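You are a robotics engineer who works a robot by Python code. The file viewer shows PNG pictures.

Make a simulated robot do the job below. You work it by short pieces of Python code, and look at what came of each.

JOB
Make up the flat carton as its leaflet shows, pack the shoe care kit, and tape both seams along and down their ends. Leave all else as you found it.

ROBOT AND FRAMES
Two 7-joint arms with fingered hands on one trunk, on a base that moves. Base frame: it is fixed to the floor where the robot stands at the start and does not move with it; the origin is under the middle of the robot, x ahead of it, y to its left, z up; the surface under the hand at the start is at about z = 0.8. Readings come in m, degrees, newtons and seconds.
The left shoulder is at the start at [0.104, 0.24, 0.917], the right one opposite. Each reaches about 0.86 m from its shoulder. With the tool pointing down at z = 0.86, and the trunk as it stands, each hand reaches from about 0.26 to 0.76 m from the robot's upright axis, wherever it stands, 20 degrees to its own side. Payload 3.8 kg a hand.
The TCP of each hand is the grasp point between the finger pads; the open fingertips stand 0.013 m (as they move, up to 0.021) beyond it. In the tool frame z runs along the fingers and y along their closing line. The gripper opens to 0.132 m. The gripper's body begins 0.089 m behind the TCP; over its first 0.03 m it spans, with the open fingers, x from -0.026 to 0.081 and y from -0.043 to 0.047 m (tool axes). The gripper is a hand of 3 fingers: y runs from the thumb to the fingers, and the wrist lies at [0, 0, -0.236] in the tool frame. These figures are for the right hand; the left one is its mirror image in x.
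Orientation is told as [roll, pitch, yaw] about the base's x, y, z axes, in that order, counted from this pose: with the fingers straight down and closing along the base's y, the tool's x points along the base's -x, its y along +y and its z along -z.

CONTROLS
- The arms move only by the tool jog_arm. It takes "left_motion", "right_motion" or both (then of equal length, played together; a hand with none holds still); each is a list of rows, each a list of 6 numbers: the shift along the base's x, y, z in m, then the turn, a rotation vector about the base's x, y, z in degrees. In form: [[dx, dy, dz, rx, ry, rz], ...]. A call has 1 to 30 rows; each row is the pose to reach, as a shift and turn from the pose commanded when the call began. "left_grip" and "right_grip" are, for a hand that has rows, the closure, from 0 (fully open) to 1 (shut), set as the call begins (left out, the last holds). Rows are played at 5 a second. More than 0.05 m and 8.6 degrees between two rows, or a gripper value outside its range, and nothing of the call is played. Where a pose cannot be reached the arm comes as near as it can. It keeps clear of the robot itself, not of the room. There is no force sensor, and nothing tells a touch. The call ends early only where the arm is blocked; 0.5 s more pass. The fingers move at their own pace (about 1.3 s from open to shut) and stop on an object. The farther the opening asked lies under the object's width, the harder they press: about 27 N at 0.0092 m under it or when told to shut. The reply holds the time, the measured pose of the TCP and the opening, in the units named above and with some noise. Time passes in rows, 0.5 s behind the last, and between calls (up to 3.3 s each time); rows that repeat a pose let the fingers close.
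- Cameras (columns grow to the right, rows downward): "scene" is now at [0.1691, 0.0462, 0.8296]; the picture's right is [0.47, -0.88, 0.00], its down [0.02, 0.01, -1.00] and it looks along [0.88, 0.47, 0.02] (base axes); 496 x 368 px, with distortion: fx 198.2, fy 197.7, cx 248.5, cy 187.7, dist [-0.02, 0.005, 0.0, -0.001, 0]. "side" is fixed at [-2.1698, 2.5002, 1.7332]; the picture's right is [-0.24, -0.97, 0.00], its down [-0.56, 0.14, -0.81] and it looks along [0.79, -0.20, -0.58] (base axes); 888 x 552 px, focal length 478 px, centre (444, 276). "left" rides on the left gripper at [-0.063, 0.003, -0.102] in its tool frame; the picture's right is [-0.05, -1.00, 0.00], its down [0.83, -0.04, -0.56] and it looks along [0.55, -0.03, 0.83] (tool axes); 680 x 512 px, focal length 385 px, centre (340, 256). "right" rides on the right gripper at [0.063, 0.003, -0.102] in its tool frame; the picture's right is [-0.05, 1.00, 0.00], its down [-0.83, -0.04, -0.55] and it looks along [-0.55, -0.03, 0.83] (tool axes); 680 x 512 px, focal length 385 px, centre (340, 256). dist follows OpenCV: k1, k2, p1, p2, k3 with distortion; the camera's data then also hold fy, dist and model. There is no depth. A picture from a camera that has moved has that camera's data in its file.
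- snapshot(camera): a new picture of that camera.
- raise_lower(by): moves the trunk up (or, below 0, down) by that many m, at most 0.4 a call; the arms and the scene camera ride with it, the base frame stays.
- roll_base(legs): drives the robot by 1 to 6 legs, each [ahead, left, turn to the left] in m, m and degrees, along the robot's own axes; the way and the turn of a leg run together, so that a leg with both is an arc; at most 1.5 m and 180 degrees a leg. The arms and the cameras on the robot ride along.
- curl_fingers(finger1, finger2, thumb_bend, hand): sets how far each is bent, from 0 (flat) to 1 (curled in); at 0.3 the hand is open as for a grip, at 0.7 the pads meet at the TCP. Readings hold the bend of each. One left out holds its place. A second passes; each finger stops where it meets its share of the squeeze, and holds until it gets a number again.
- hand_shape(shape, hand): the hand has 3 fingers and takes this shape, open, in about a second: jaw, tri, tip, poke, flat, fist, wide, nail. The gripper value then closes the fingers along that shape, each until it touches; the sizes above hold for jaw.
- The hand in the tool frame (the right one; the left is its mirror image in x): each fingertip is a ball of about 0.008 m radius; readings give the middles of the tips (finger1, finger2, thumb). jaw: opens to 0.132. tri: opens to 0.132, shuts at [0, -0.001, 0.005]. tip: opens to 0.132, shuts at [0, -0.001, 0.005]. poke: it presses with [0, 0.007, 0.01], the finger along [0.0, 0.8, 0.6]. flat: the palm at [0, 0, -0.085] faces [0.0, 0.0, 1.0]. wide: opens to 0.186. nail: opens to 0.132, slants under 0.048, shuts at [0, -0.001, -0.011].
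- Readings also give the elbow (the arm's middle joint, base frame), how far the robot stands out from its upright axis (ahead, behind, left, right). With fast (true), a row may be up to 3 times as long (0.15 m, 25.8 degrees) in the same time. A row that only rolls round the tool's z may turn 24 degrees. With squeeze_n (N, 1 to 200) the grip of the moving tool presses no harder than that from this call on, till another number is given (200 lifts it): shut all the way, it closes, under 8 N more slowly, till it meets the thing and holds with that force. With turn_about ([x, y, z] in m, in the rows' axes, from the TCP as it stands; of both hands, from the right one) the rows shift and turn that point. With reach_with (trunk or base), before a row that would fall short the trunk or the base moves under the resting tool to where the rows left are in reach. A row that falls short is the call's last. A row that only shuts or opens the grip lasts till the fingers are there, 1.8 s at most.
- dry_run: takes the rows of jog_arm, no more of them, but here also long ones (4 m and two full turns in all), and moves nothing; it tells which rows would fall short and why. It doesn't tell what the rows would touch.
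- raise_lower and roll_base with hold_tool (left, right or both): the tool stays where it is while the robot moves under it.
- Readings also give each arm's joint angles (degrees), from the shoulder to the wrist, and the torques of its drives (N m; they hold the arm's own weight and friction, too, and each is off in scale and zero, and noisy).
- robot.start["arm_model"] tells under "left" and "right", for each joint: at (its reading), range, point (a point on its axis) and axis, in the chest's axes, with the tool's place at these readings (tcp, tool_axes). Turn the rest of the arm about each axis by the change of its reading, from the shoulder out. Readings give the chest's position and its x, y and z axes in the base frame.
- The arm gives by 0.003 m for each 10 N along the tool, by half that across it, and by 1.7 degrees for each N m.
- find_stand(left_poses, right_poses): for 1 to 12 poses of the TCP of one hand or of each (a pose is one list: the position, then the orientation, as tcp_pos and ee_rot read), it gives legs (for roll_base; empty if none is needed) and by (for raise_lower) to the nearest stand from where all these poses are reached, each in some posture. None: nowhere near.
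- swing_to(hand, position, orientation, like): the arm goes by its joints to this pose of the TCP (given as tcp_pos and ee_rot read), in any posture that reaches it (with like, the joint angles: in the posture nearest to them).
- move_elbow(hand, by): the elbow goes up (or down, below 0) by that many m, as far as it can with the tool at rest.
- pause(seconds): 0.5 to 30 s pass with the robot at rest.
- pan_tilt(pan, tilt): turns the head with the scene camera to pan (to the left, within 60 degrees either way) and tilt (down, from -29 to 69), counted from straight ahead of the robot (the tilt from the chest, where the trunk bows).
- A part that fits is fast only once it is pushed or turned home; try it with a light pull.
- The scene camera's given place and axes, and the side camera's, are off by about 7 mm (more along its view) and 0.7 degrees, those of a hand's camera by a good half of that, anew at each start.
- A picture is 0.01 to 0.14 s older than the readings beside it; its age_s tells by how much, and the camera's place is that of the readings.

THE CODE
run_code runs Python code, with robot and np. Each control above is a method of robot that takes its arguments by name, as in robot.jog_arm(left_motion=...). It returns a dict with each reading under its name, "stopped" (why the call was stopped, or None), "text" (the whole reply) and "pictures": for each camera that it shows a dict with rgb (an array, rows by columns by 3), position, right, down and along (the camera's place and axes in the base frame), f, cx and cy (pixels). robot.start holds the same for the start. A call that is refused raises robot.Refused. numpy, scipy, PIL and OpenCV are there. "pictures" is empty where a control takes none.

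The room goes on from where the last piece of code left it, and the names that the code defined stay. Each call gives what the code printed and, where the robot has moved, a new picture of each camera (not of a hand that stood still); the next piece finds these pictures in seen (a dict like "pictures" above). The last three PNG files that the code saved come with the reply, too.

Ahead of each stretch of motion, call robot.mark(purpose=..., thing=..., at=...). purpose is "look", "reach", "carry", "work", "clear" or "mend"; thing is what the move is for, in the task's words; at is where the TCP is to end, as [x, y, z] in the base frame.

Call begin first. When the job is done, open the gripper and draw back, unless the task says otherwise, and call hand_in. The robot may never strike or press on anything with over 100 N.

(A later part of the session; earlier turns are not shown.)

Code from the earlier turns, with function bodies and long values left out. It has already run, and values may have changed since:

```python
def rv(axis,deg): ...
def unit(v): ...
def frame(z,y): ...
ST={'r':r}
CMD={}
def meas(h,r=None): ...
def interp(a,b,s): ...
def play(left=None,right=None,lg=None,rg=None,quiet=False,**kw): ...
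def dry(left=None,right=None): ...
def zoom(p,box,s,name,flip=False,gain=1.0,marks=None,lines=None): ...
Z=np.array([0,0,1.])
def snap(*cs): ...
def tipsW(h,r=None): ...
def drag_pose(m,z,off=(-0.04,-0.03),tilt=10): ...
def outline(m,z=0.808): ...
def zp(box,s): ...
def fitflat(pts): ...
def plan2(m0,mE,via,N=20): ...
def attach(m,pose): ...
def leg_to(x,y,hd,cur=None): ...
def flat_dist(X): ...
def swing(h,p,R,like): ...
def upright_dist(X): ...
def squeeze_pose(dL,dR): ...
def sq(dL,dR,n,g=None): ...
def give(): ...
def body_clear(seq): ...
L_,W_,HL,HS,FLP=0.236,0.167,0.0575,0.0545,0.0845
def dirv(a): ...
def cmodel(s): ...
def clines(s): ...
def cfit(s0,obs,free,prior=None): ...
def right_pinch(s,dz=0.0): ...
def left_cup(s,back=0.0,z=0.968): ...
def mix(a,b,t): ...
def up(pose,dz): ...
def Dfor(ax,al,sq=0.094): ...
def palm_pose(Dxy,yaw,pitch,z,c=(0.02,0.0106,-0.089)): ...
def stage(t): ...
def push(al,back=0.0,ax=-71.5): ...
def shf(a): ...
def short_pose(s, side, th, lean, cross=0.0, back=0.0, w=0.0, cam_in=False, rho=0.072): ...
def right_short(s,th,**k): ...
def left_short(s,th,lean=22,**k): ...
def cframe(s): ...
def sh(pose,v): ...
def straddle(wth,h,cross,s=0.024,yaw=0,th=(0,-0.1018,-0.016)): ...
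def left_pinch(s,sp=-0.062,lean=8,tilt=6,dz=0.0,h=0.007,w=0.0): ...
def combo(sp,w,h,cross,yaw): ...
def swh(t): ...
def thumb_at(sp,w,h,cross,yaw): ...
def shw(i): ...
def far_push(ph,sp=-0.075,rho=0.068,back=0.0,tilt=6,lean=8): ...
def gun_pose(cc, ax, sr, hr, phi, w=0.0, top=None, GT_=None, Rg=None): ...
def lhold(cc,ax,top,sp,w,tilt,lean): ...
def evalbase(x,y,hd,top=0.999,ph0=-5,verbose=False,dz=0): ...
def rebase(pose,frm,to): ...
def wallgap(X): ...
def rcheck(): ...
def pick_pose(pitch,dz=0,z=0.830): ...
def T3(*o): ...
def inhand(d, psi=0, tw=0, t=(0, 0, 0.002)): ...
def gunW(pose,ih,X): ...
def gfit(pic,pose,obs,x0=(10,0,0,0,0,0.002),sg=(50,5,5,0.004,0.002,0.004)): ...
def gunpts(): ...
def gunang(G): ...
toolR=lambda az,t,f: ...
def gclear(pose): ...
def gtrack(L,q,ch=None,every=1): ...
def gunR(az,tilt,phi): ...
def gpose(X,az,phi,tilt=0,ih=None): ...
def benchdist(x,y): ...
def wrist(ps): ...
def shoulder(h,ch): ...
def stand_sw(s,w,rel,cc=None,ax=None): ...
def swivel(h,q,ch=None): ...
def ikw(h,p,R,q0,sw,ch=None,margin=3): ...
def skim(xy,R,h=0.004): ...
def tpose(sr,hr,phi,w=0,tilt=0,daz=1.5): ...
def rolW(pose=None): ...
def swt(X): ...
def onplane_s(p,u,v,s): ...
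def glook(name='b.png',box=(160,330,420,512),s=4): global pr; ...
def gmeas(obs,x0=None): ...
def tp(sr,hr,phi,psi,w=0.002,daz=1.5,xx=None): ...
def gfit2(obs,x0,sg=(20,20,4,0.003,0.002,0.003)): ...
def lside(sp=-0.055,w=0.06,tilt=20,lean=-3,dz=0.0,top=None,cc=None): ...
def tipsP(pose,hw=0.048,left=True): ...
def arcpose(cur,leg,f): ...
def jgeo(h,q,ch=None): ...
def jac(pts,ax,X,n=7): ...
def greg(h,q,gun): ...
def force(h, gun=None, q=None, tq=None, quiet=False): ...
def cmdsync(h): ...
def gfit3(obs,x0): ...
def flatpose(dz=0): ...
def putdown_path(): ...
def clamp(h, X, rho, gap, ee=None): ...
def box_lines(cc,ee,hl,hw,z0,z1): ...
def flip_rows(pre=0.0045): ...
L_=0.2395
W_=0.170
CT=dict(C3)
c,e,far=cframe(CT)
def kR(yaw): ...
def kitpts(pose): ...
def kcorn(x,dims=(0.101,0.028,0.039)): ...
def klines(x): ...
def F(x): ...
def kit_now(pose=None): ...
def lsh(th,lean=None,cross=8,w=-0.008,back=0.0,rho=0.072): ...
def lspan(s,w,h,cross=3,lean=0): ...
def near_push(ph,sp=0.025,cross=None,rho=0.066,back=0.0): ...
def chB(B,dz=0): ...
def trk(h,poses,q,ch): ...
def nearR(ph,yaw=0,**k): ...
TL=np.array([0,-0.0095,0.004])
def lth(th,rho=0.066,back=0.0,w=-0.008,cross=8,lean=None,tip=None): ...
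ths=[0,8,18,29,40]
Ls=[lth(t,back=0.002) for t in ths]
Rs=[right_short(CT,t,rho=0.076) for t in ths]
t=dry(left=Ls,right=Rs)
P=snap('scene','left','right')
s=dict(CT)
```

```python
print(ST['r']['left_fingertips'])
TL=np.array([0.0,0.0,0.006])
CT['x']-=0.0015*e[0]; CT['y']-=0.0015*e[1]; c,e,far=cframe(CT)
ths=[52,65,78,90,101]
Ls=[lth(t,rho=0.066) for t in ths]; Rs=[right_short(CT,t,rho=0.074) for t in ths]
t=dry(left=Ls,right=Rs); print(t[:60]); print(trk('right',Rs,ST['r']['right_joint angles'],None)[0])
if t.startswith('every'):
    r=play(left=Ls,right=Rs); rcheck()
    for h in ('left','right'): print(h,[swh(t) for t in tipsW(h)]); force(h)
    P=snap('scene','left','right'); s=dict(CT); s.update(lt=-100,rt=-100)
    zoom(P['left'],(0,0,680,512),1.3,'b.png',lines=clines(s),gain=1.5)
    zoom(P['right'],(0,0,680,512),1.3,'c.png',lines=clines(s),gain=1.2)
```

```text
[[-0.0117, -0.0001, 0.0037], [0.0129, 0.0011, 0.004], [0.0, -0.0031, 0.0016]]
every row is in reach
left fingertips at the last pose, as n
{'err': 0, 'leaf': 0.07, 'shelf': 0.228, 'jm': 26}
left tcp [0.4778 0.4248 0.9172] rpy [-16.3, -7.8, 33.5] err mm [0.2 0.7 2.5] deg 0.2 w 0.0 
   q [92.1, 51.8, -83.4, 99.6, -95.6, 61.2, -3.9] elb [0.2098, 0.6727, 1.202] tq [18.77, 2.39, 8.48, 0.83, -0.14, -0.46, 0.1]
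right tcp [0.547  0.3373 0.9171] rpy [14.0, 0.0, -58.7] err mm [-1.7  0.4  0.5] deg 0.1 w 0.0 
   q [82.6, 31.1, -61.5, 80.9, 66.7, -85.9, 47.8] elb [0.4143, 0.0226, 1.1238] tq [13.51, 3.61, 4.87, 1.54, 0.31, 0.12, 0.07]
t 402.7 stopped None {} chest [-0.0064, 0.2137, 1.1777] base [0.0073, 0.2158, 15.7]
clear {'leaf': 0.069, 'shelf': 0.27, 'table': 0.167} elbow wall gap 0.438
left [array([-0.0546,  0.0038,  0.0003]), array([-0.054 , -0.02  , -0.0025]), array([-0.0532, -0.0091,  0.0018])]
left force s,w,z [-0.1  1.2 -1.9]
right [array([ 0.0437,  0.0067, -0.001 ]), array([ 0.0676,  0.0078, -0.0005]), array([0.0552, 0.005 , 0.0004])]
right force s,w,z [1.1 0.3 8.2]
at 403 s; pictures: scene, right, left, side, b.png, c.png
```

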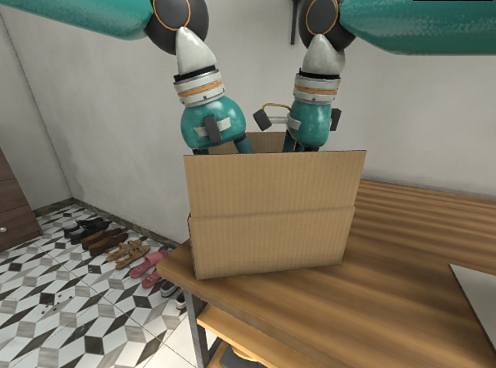

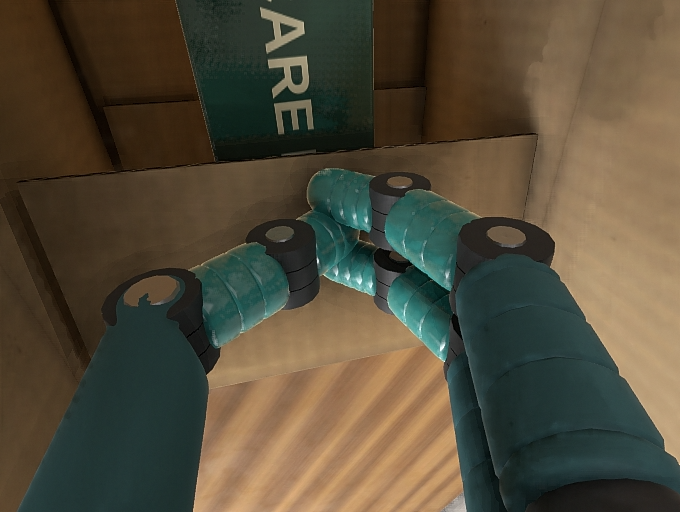

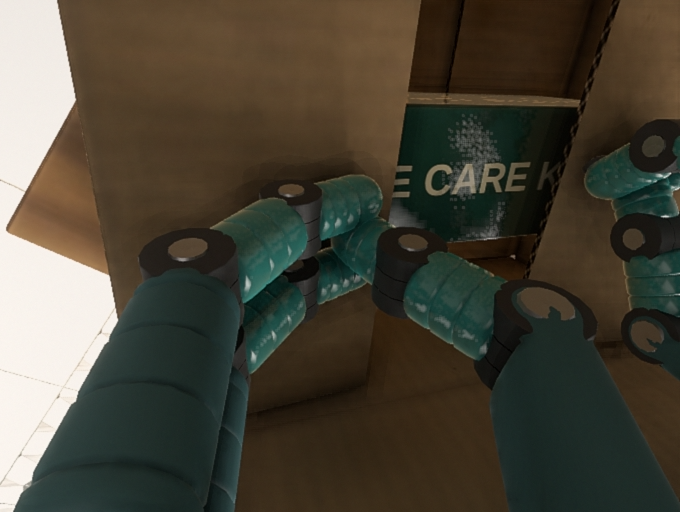

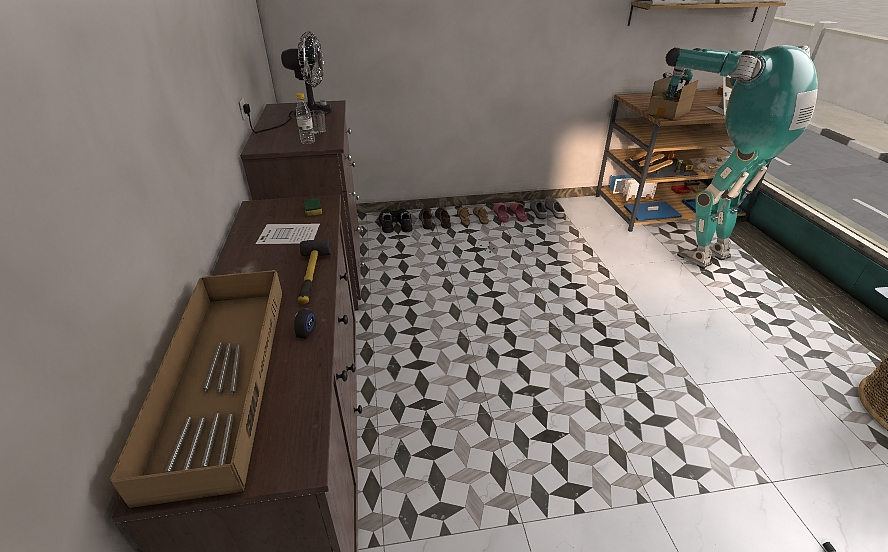

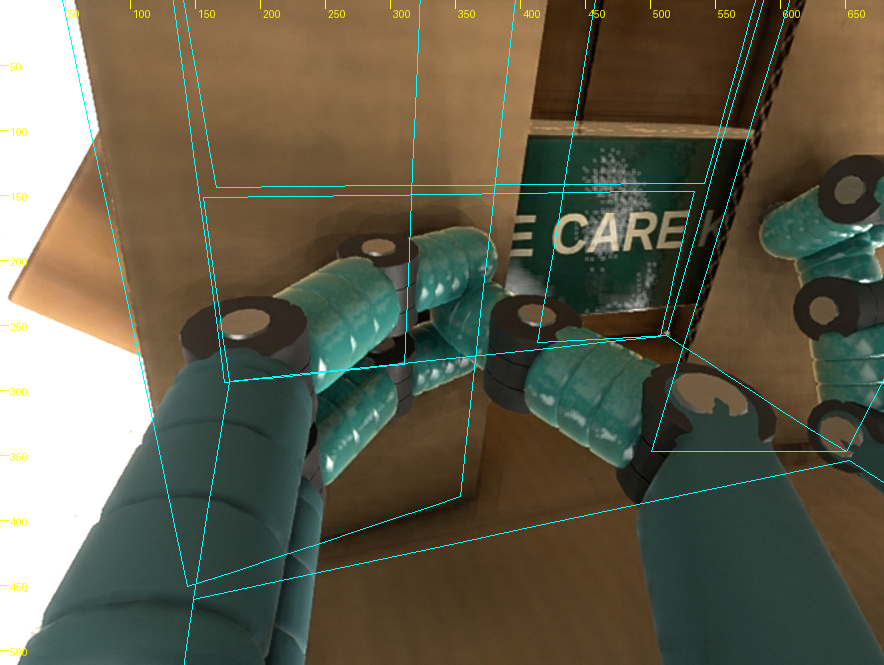

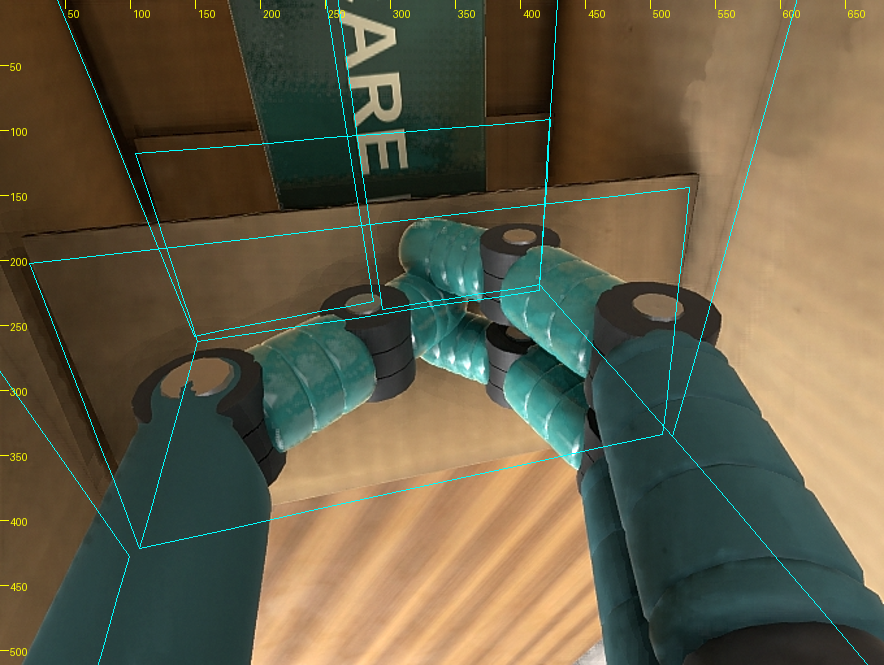

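```python
def near_push(ph,sp=0.02,cross=None,rho=0.066,back=0.0):
    cr=np.radians(np.interp(ph,[10,85],[40,30]) if cross is None else cross); t=np.radians(ph)
    H=c+e*sp-far*W_/2+Z*HL; fd=far*np.sin(t)+Z*np.cos(t); n=-far*np.cos(t)+Z*np.sin(t)
    zt=-Z*np.cos(cr)+far*np.sin(cr); return H+fd*rho+n*(0.0105+back)-zt*0.004,frame(zt,np.cross(zt,-e))
def rp(s,w,h,cross):
    zt=-Z*np.cos(np.radians(cross))+far*np.sin(np.radians(cross)); return c+e*s+far*w+Z*(HL+h),frame(zt,np.cross(zt,-e))
n0=near_push(-1,back=0.012)
Rs=[right_short(CT,82,rho=0.074),right_short(CT,60,rho=0.074),rp(0.072,-0.002,0.075,16),rp(0.064,-0.018,0.10,21),rp(0.052,-0.05,0.116,27),rp(0.04,-0.085,0.117,33),rp(0.028,-0.112,0.108,38),rp(0.021,-0.117,0.088,40),n0]
Ls=[lth(82),lth(60),lspan(-0.070,-0.006,0.070,7,17),lspan(-0.060,0.0,0.088,6,13),lspan(-0.046,0.012,0.098,5,9),lspan(-0.03,0.026,0.10,4,5),lspan(-0.014,0.038,0.10,3,2),lspan(-0.003,0.044,0.095,3,0),lspan(0,0.045,0.088,3,0)]
def hand_pts(h,pose,op):
    p,R=pose; sx=1 if h=='right' else -1; o=op/2; pts=[]
    for y,z,rad in ((o+0.002,0.005,0.008),(o*0.8+0.022,-0.02,0.01),(o*0.5+0.04,-0.048,0.012),(0.036+o*0.2,-0.075,0.012)):
        pts+=[(0.012,y,z,rad),(-0.012,y,z,rad),(0,-y,z,rad)]
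    pts+=[(0,0.018,-0.115,0.03),(0,-0.018,-0.115,0.03),(sx*0.063,0,-0.105,0.02),(0,0,-0.16,0.04),(0,0,-0.2,0.04),(0,0,-0.236,0.05)]
    a=np.array(pts); return p+a[:,:3]@R.T,a[:,3]
def hgap(Lp,lo,Rp,ro):
    A,ra=hand_pts('left',Lp,lo); B,rb=hand_pts('right',Rp,ro); return round(float((np.linalg.norm(A[:,None]-B[None],axis=2)-ra[:,None]-rb[None]).min()),3)
print(hgap(CMD['left'],0,CMD['right'],0),[hgap(a,min(0.15,0.028*(i+2.5)),b,0) for i,(a,b) in enumerate(zip(Ls,Rs))],[hgap(lspan(0,0.045,0.016),0.11,near_push(p),0) for p in (0,45,70,92)])
t=dry(left=Ls,right=Rs); print(t); print(trk('right',Rs+[near_push(p) for p in (30,60,92)],ST['r']['right_joint angles'],None))
if t.startswith('every'):
    robot.mark(purpose='reach',thing='near long flap (right hand); both short flaps (left hand)',at=[float(v) for v in n0[0]])
    r=play(left=Ls,right=Rs,lg=0.25); rcheck()
    for h in ('left','right'): print(h,[swh(t) for t in tipsW(h)]); force(h)
    P=snap('scene','left','right'); s=dict(CT); s.update(lt=-50,rt=-50)
    zoom(P['left'],(0,0,680,512),1.3,'b.png',lines=clines(s),gain=1.5)
    zoom(P['right'],(0,0,680,512),1.3,'c.png',lines=clines(s),gain=1.2)
    zoom(P['scene'],(100,0,460,300),2.8,'a.png',lines=clines(s),gain=1.2)
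```

```text
0.009 [0.009, 0.021, 0.02, 0.017, 0.027, 0.071, 0.107, 0.123, 0.124] [0.089, 0.041, 0.025, 0.031]
every row is in reach
left fingertips at the last pose, as now bent (base frame): [[0.563, 0.412, 0.997], [0.542, 0.4, 0.997], [0.553, 0.404, 0.999]]
right fingertips at the last pose, as now bent (base frame): [[0.423, 0.318, 0.98], [0.437, 0.298, 0.98], [0.428, 0.307, 0.981]]
({'err': 0, 'leaf': 0.064, 'shelf': 0.235, 'jm': 11}, array([ 78.186 ,  34.8399, -63.8445, 103.3615,  49.2771, -83.2801,  65.7695]))
left tcp [0.5524 0.4082 1.0019] rpy [0.0, -2.9, 31.1] err mm [0.4 3.  1.9] deg 0.2 w 0.1388 
   q [105.8, 28.7, -82.6, 56.7, -80.6, 87.0, -25.0] elb [0.2815, 0.5453, 1.2399] tq [23.71, 3.84, 7.33, -0.54, -0.14, -0.21, 0.14]
right tcp [0.4309 0.3067 0.9833] rpy [40.0, -0.2, -58.8] err mm [ 2.1 -0.4 -0.4] deg 0.2 w 0.0 
   q [77.7, 42.2, -63.0, 131.3, 42.2, -94.9, 81.7] elb [0.4109, -0.0468, 1.1197] tq [11.8, 4.45, 6.4, 0.59, -0.52, 0.24, -0.04]
t 405.0 stopped None {} chest [-0.0064, 0.2138, 1.1778] base [0.0073, 0.2158, 15.7]
clear {'leaf': 0.068, 'shelf': 0.325, 'table': 0.213} elbow wall gap 0.368
left [array([-0.0802,  0.0592,  0.084 ]), array([-0.0804,  0.0348,  0.0829]), array([0.0762, 0.047 , 0.0844])]
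left force s,w,z [-1.2  0.3 -5. ]
right [array([ 0.0097, -0.1072,  0.066 ]), array([ 0.0336, -0.1065,  0.0669]), array([ 0.0212, -0.1093,  0.0666])]
right force s,w,z [ 0.3 -0.9  3.8]
at 405 s; pictures: scene, right, left, side, b.png, c.png, a.png
```

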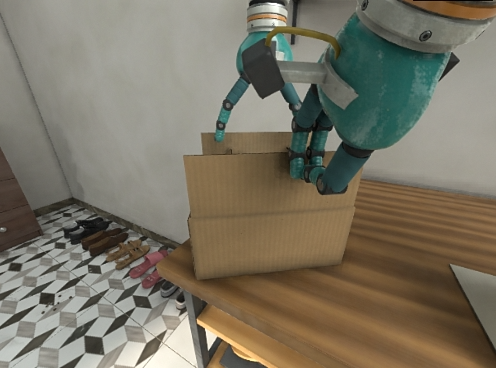

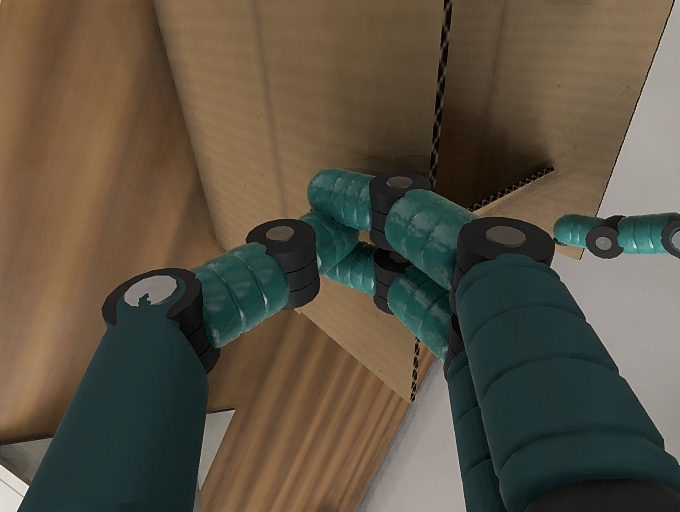

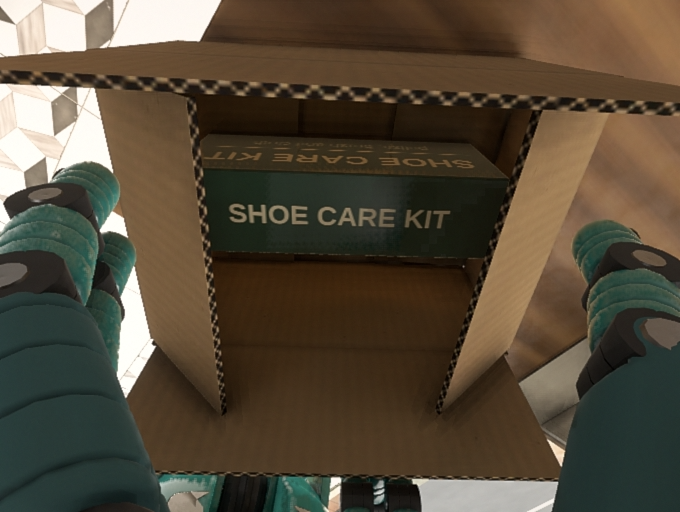

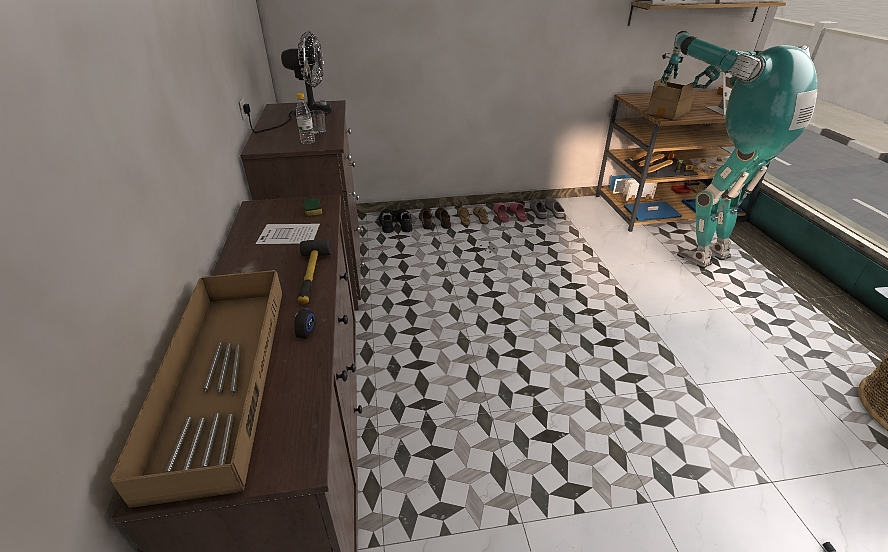

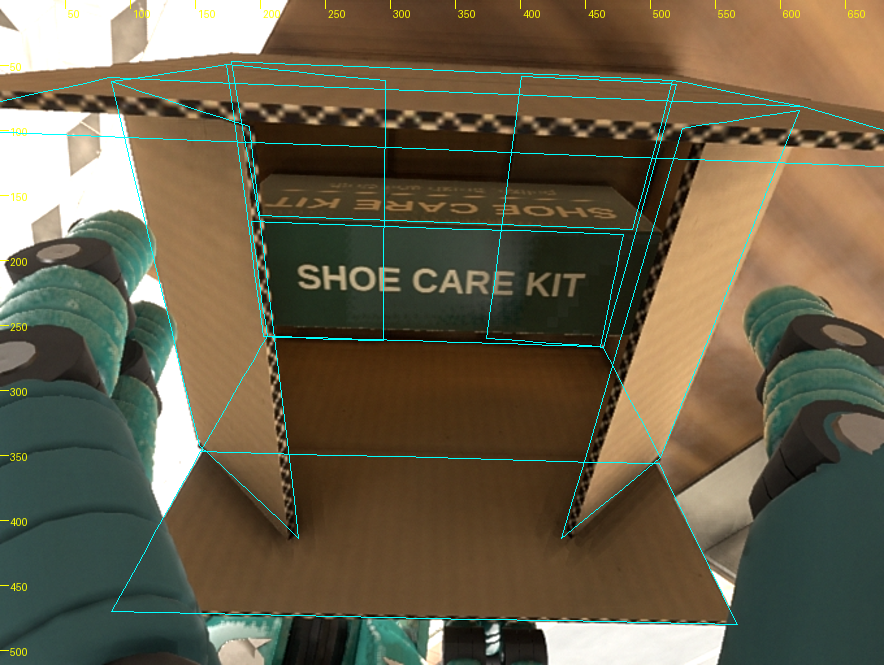

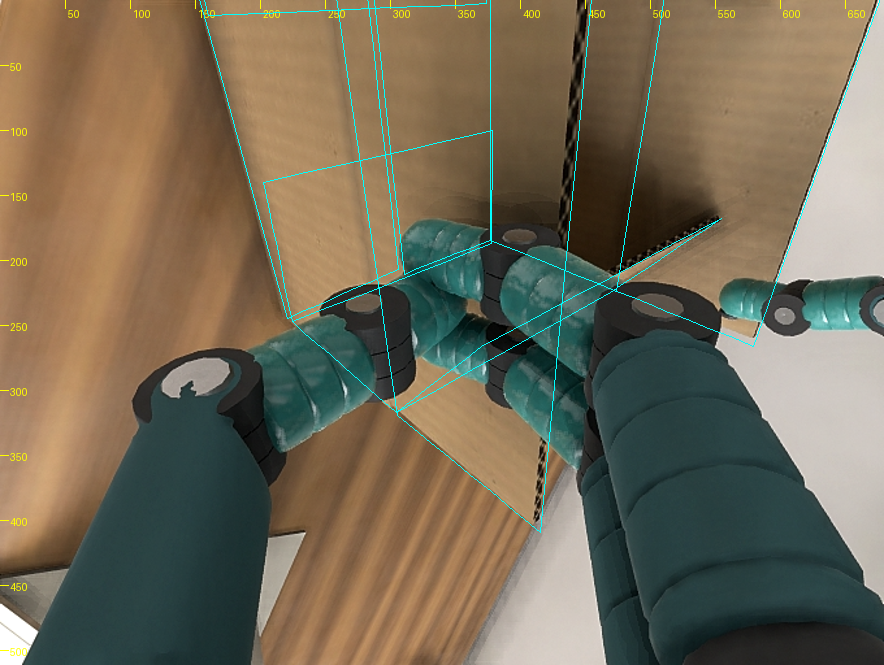

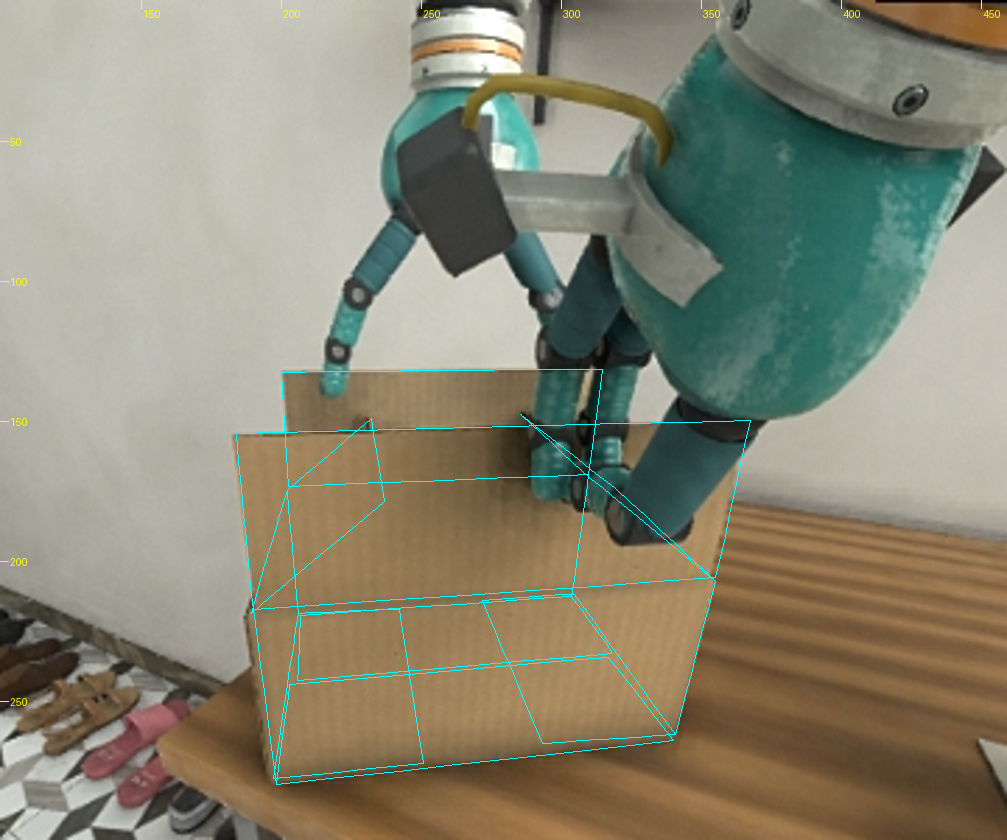

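```python
Ls=[lspan(0.001,0.043,h,4,0) for h in (0.066,0.048,0.032,0.019,0.010,0.004)]
phs=[-1,7,16,26,37]
Rs=[CMD['right']]*4+[interp(CMD['right'],near_push(-2),0.5),near_push(-2)]+[near_push(p) for p in phs[1:]]
Ls+=[Ls[-1]]*(len(Rs)-len(Ls))
t=dry(left=Ls,right=Rs); print(t[:40])
if t.startswith('every'):
    robot.mark(purpose='work',thing='hold the short flaps down and fold the near long flap over',at=[float(v) for v in near_push(92)[0]])
    r=play(left=Ls,right=Rs); rcheck()
    for h in ('left','right'): print(h,[swh(t) for t in tipsW(h)]); force(h)
    P=snap('scene','left','right'); s=dict(CT); s.update(lt=-95,rt=-95,nt=-37)
    zoom(P['left'],(0,0,680,512),1.3,'b.png',lines=clines(s),gain=1.5)
    zoom(P['right'],(0,0,680,512),1.3,'c.png',lines=clines(s),gain=1.2)
    zoom(P['scene'],(100,0,460,300),2.8,'a.png',lines=clines(s),gain=1.2)
```

```text
every row is in reach
left fingertips at
left tcp [0.55   0.4041 0.9211] rpy [0.0, -4.0, 30.9] err mm [-0.8  0.8  5.1] deg 0.3 w 0.1382 
   q [99.2, 26.9, -85.5, 58.9, -85.3, 79.0, -22.5] elb [0.2807, 0.5465, 1.1978] tq [17.94, 2.0, 5.48, 0.56, 0.17, -0.06, 0.11]
right tcp [0.4728 0.334  0.9763] rpy [36.0, -0.2, -58.8] err mm [-3.2 -1.7 -0.9] deg 0.4 w 0.0 
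   q [80.1, 39.6, -62.6, 117.6, 47.3, -88.9, 73.9] elb [0.4179, -0.0268, 1.1306] tq [14.01, 3.56, 7.3, -0.57, -1.39, 0.85, 0.09]
t 407.4 stopped None {} chest [-0.0079, 0.2131, 1.1768] base [0.0072, 0.2158, 15.7]
clear {'leaf': 0.07, 'shelf': 0.321, 'table': 0.21} elbow wall gap 0.389
left [array([-0.0779,  0.0554,  0.0034]), array([-0.0778,  0.0321,  0.0023]), array([0.0785, 0.0426, 0.0036])]
left force s,w,z [-1.   1.4  4. ]
right [array([ 0.0075, -0.0587,  0.0583]), array([ 0.0317, -0.0582,  0.0595]), array([ 0.0196, -0.0595,  0.0596])]
right force s,w,z [ 1.7 -7.   4.8]
at 407 s; pictures: scene, right, left, side, b.png, c.png, a.png
```

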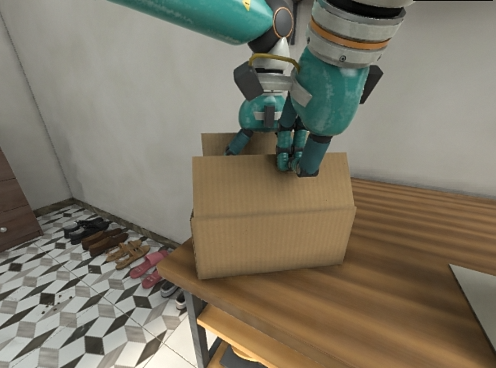

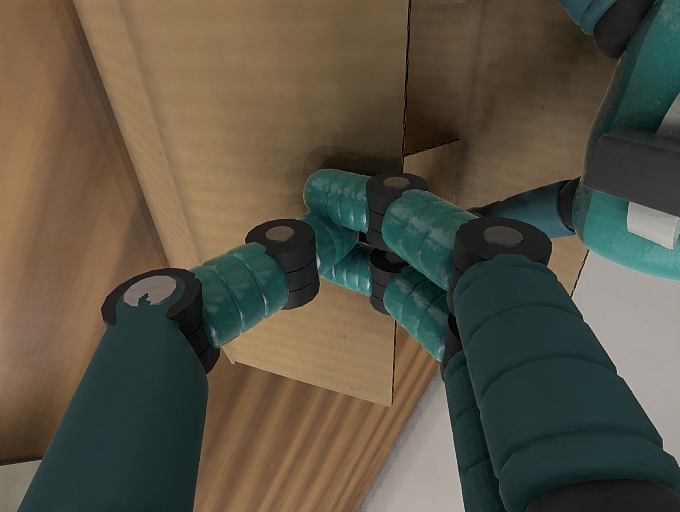

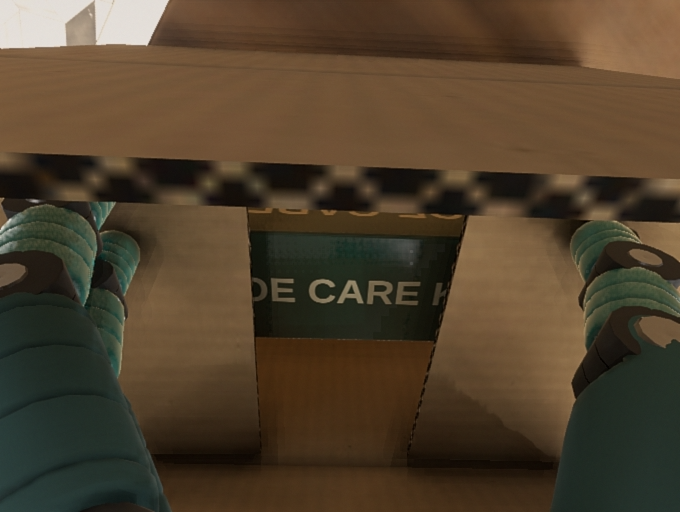

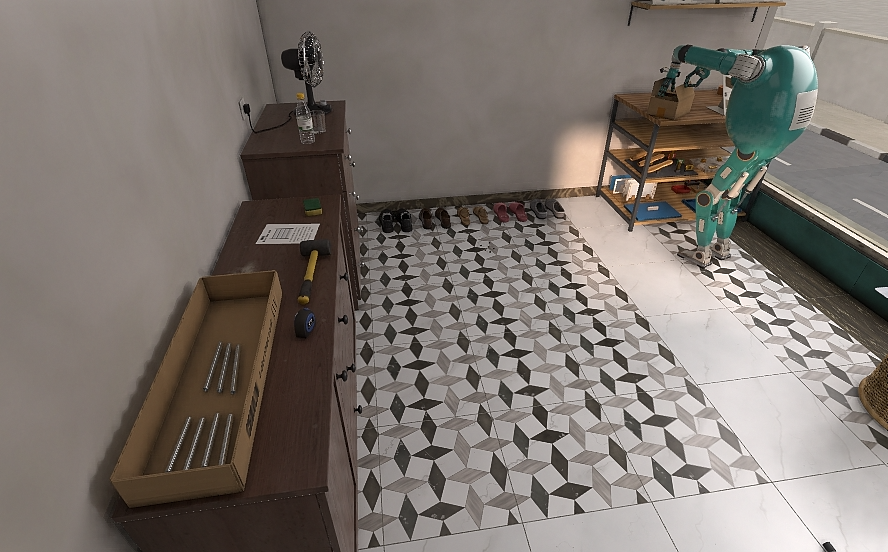

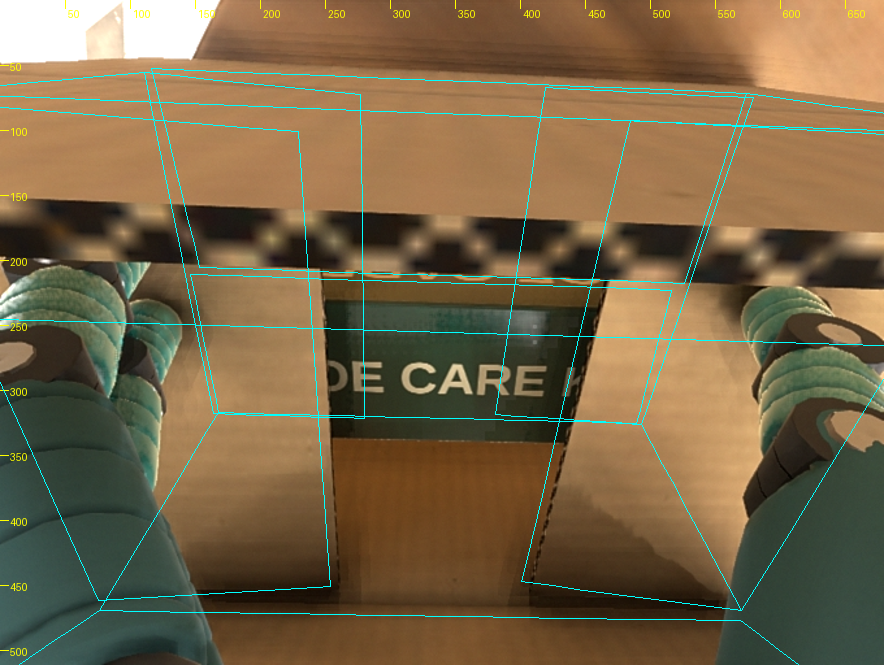

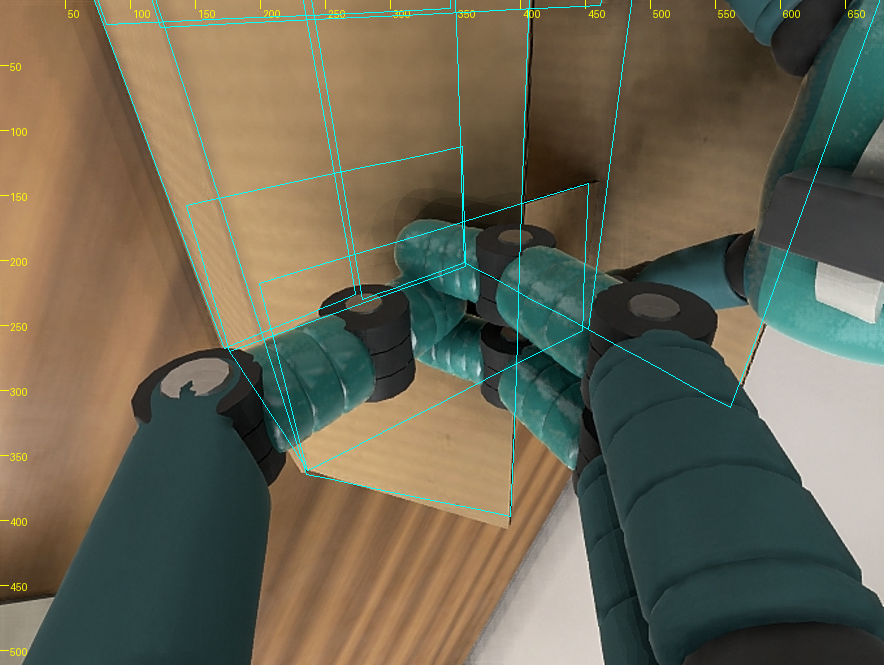

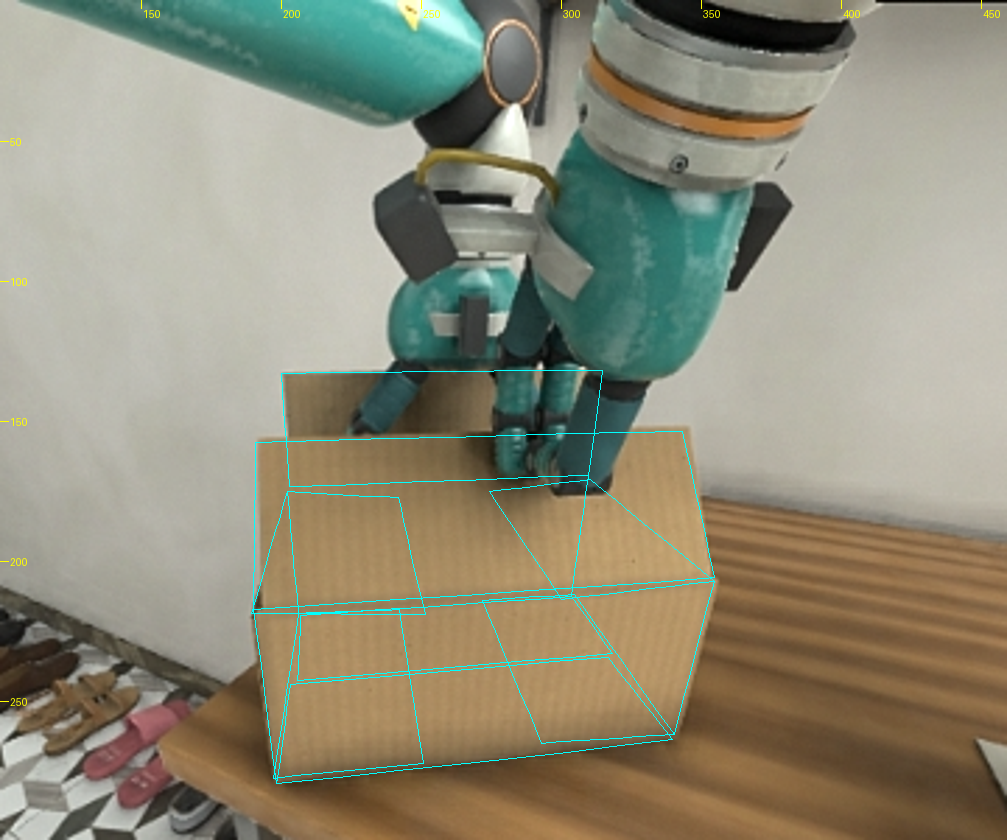

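```python
phs=[(48,34),(60,31.5),(71,29),(81,27),(89,25.5),(94,25)]
Rs=[near_push(p,cross=cr,rho=np.interp(p,[40,90],[0.066,0.063])) for p,cr in phs]
print([hgap(meas('left'),0.138,b,0) for b in Rs]); t=dry(right=Rs); print(t[:40])
if t.startswith('every'):
    r=play(right=Rs); rcheck()
    for h in ('left','right'): print(h,[swh(t) for t in tipsW(h)]); force(h)
    P=snap('scene','left','right'); s=dict(CT); s.update(lt=-95,rt=-95,nt=-90)
    zoom(P['left'],(0,0,680,512),1.3,'b.png',lines=clines(s),gain=1.5)
    zoom(P['right'],(0,0,680,512),1.3,'c.png',lines=clines(s),gain=1.2)
    zoom(P['scene'],(100,0,460,300),2.8,'a.png',lines=clines(s),gain=1.2)
```

```text
[0.033, 0.022, 0.017, 0.018, 0.021, 0.022]
every row is in reach
right fingertips a
right tcp [0.5056 0.3518 0.9266] rpy [25.0, 0.2, -58.6] err mm [ 1.5 -1.   1.9] deg 0.3 w 0.0 
   q [79.8, 33.9, -63.3, 99.4, 55.4, -84.4, 62.7] elb [0.4127, 0.0007, 1.1125] tq [12.74, 3.45, 5.75, 0.57, -0.23, 0.39, 0.0]
t 408.9 stopped None {} chest [-0.0076, 0.2131, 1.1769] base [0.0073, 0.2158, 15.7]
clear {'leaf': 0.067, 'shelf': 0.333, 'table': 0.17} elbow wall gap 0.416
left [array([-0.0773,  0.0555,  0.0028]), array([-0.0778,  0.0315,  0.0019]), array([0.079 , 0.0427, 0.0032])]
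left force s,w,z [0.3 1.7 2.4]
right [array([ 0.0096, -0.0225,  0.0097]), array([ 0.0327, -0.0208,  0.0095]), array([ 0.0214, -0.0225,  0.0099])]
right force s,w,z [ 0.9 -2.5  8. ]
at 409 s; pictures: scene, right, side, b.png, c.png, a.png
```

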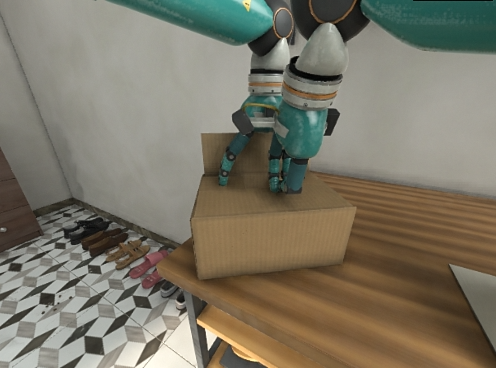

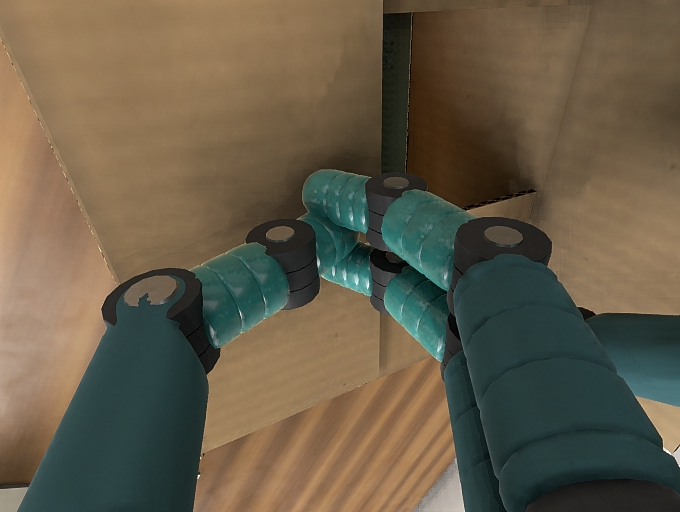

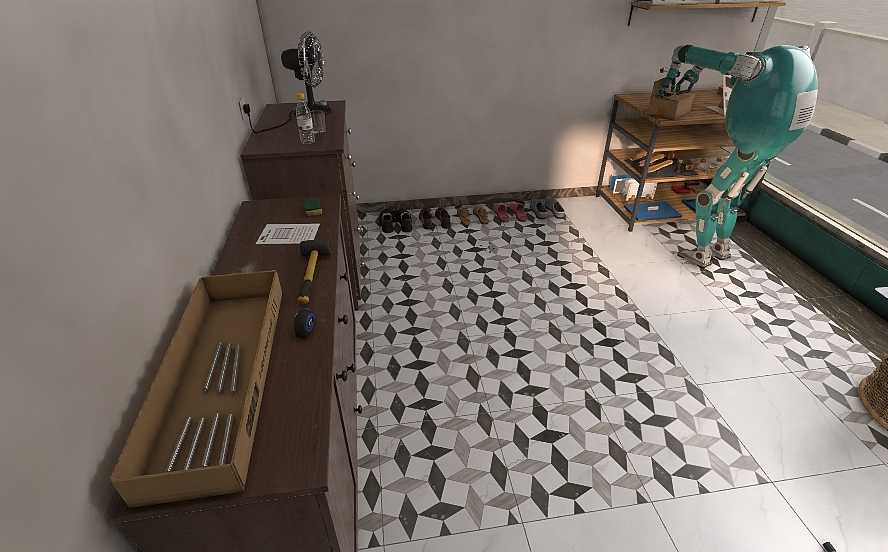

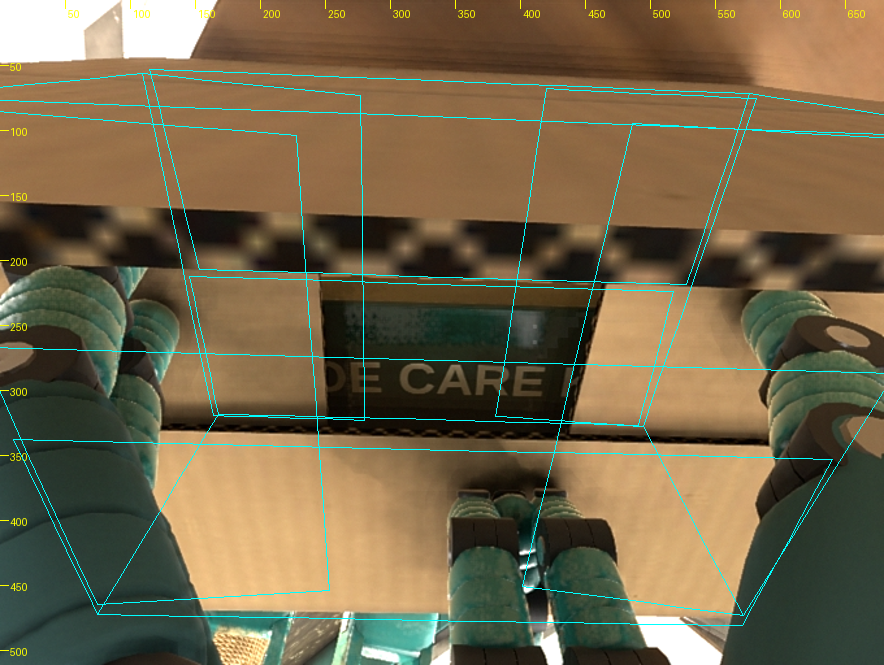

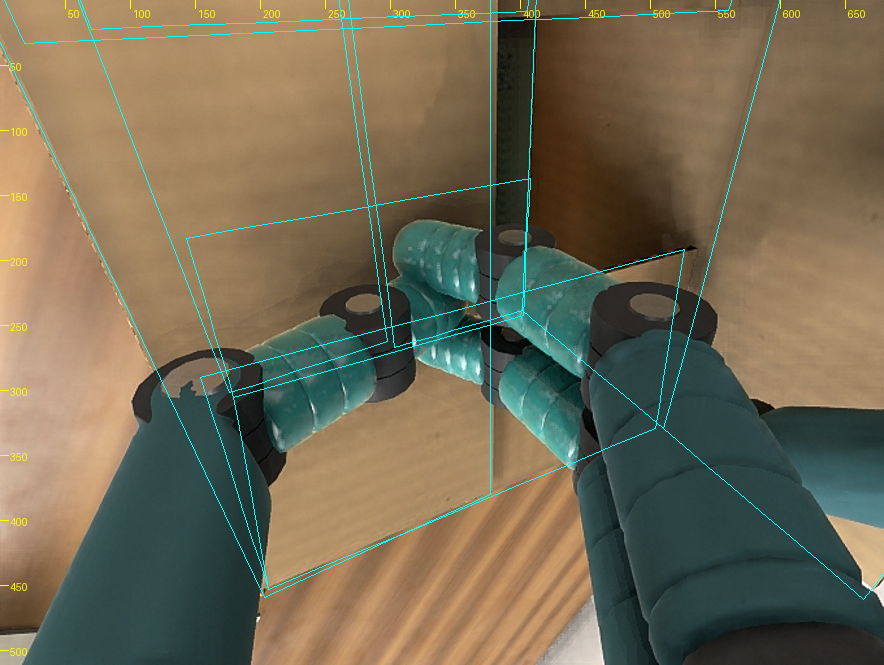

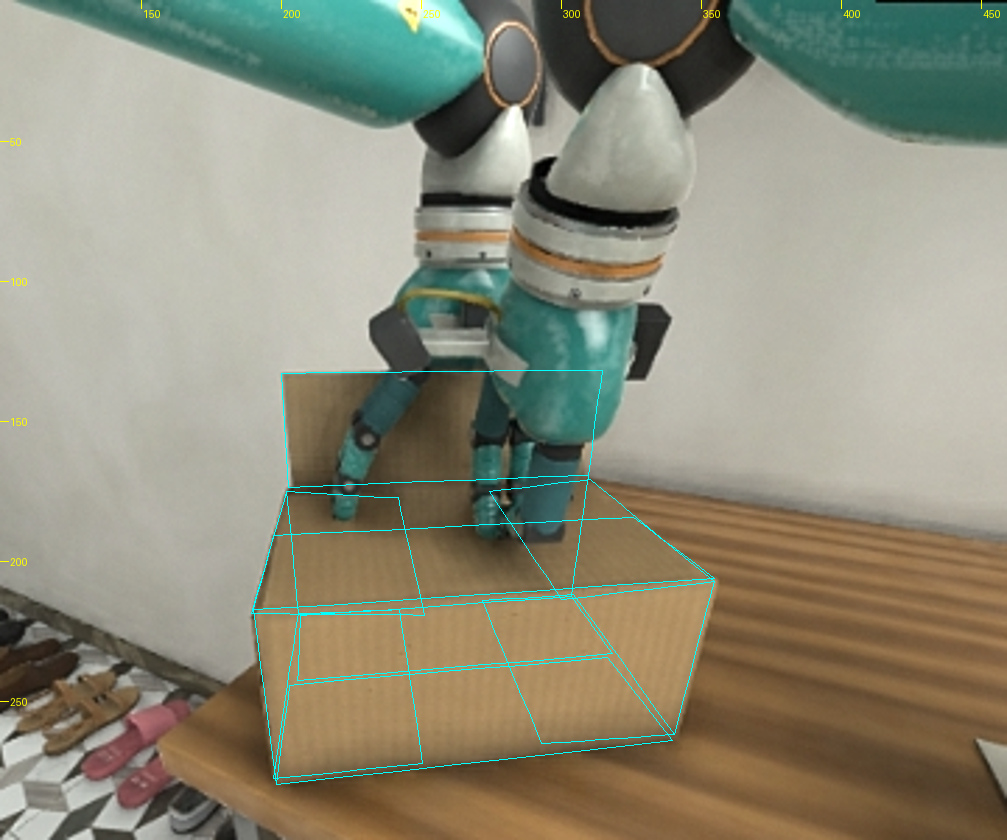

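```python
tl=np.array(ST['r']['left_fingertips']); print(tl)
def lfar(ph,rho=0.067,back=0.0,sp=0.0,cross=None):
    cross=np.interp(ph,[0,60,90],[0,-3,-7]) if cross is None else cross
    t=np.radians(ph); H=c+e*sp+far*W_/2+Z*HL; fd=-far*np.sin(t)+Z*np.cos(t); n=far*np.cos(t)+Z*np.sin(t)
    zt=unit(-Z+far*np.tan(np.radians(cross))); R=frame(zt,-(rv(Z,YW)@e))
    k=int(np.argmin([(R@x)@far for x in tl[:2]])); mid=(tl[k]+tl[2])/2
    return H+fd*rho+n*(0.0098+back)-R@mid,R
for YW in (4.4,-4.4):
    p,R=lfar(0); T=[swh(p+R@x) for x in tl]; print(YW,T)
    if abs(min(T[0][1],T[1][1])-T[2][1])<0.003: break
f0=lfar(-1,back=0.012)
Ls=[lspan(0.001,0.044,0.025,4),lspan(0.001,0.045,0.06,4),lspan(0,0.047,0.095,3),(lspan(0,0.062,0.118)[0],interp(lspan(0,0,0,3),f0,0.4)[1]),(lspan(0,0.09,0.121)[0],interp(lspan(0,0,0,3),f0,0.8)[1]),sh(f0,Z*0.04+far*0.002),sh(f0,Z*0.018+far*0.001),f0]
phs=[-1,7,16,27,38,49,60,71,81,89,94]
Lf_=[lfar(p,rho=np.interp(p,[40,90],[0.067,0.062])) for p in phs]
Rs=[sh(CMD['right'],-Z*0.002)]+[sh(CMD['right'],-Z*0.0035+far*-0.001)]*(len(Ls)-1)
t=dry(left=Ls+Lf_,right=Rs+[Rs[-1]]*len(Lf_)); print(t); print(trk('left',Ls+Lf_,ST['r']['left_joint angles'],None)); print([hgap(a,0.138,meas('right'),0) for a in Ls+Lf_])
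```

```text
[[-0.012   0.0778  0.0035]
 [ 0.012   0.0781  0.0027]
 [-0.0001 -0.0786  0.0025]]
4.4 [array([-0.0792,  0.1067,  0.0661]), array([-0.0777,  0.0828,  0.0669]), array([0.0777, 0.1068, 0.0671])]
-4.4 [array([-0.0764,  0.1187,  0.0661]), array([-0.0786,  0.0948,  0.0669]), array([0.0786, 0.0948, 0.0671])]
left hand would fall short: row 6, 7, 8, 9 (row 6: the arm is stretched; short by 0.027 m and 1.0 degrees; another posture of the arm reaches the last pose; with reach_with the robot looks for a place from which the rows are in reach)
left fingertips at the last pose, as now bent (base frame): [[0.513, 0.472, 0.918], [0.492, 0.461, 0.921], [0.574, 0.327, 0.921]]
right fingertips at the last pose, as now bent (base frame): [[0.496, 0.362, 0.917], [0.51, 0.342, 0.917], [0.502, 0.352, 0.918]]
({'err': np.float64(11.1), 'leaf': 0.287, 'shelf': 0.138, 'jm': 9}, array([ 99.889 ,  22.3907, -86.679 ,  45.9357, -73.2779,  85.167 , -36.4503]))
[0.03, 0.044, 0.047, 0.065, 0.087, 0.107, 0.102, 0.101, 0.09, 0.081, 0.071, 0.06, 0.051, 0.043, 0.038, 0.033, 0.026, 0.023, 0.021]
at 409 s; pictures: scene, side
```

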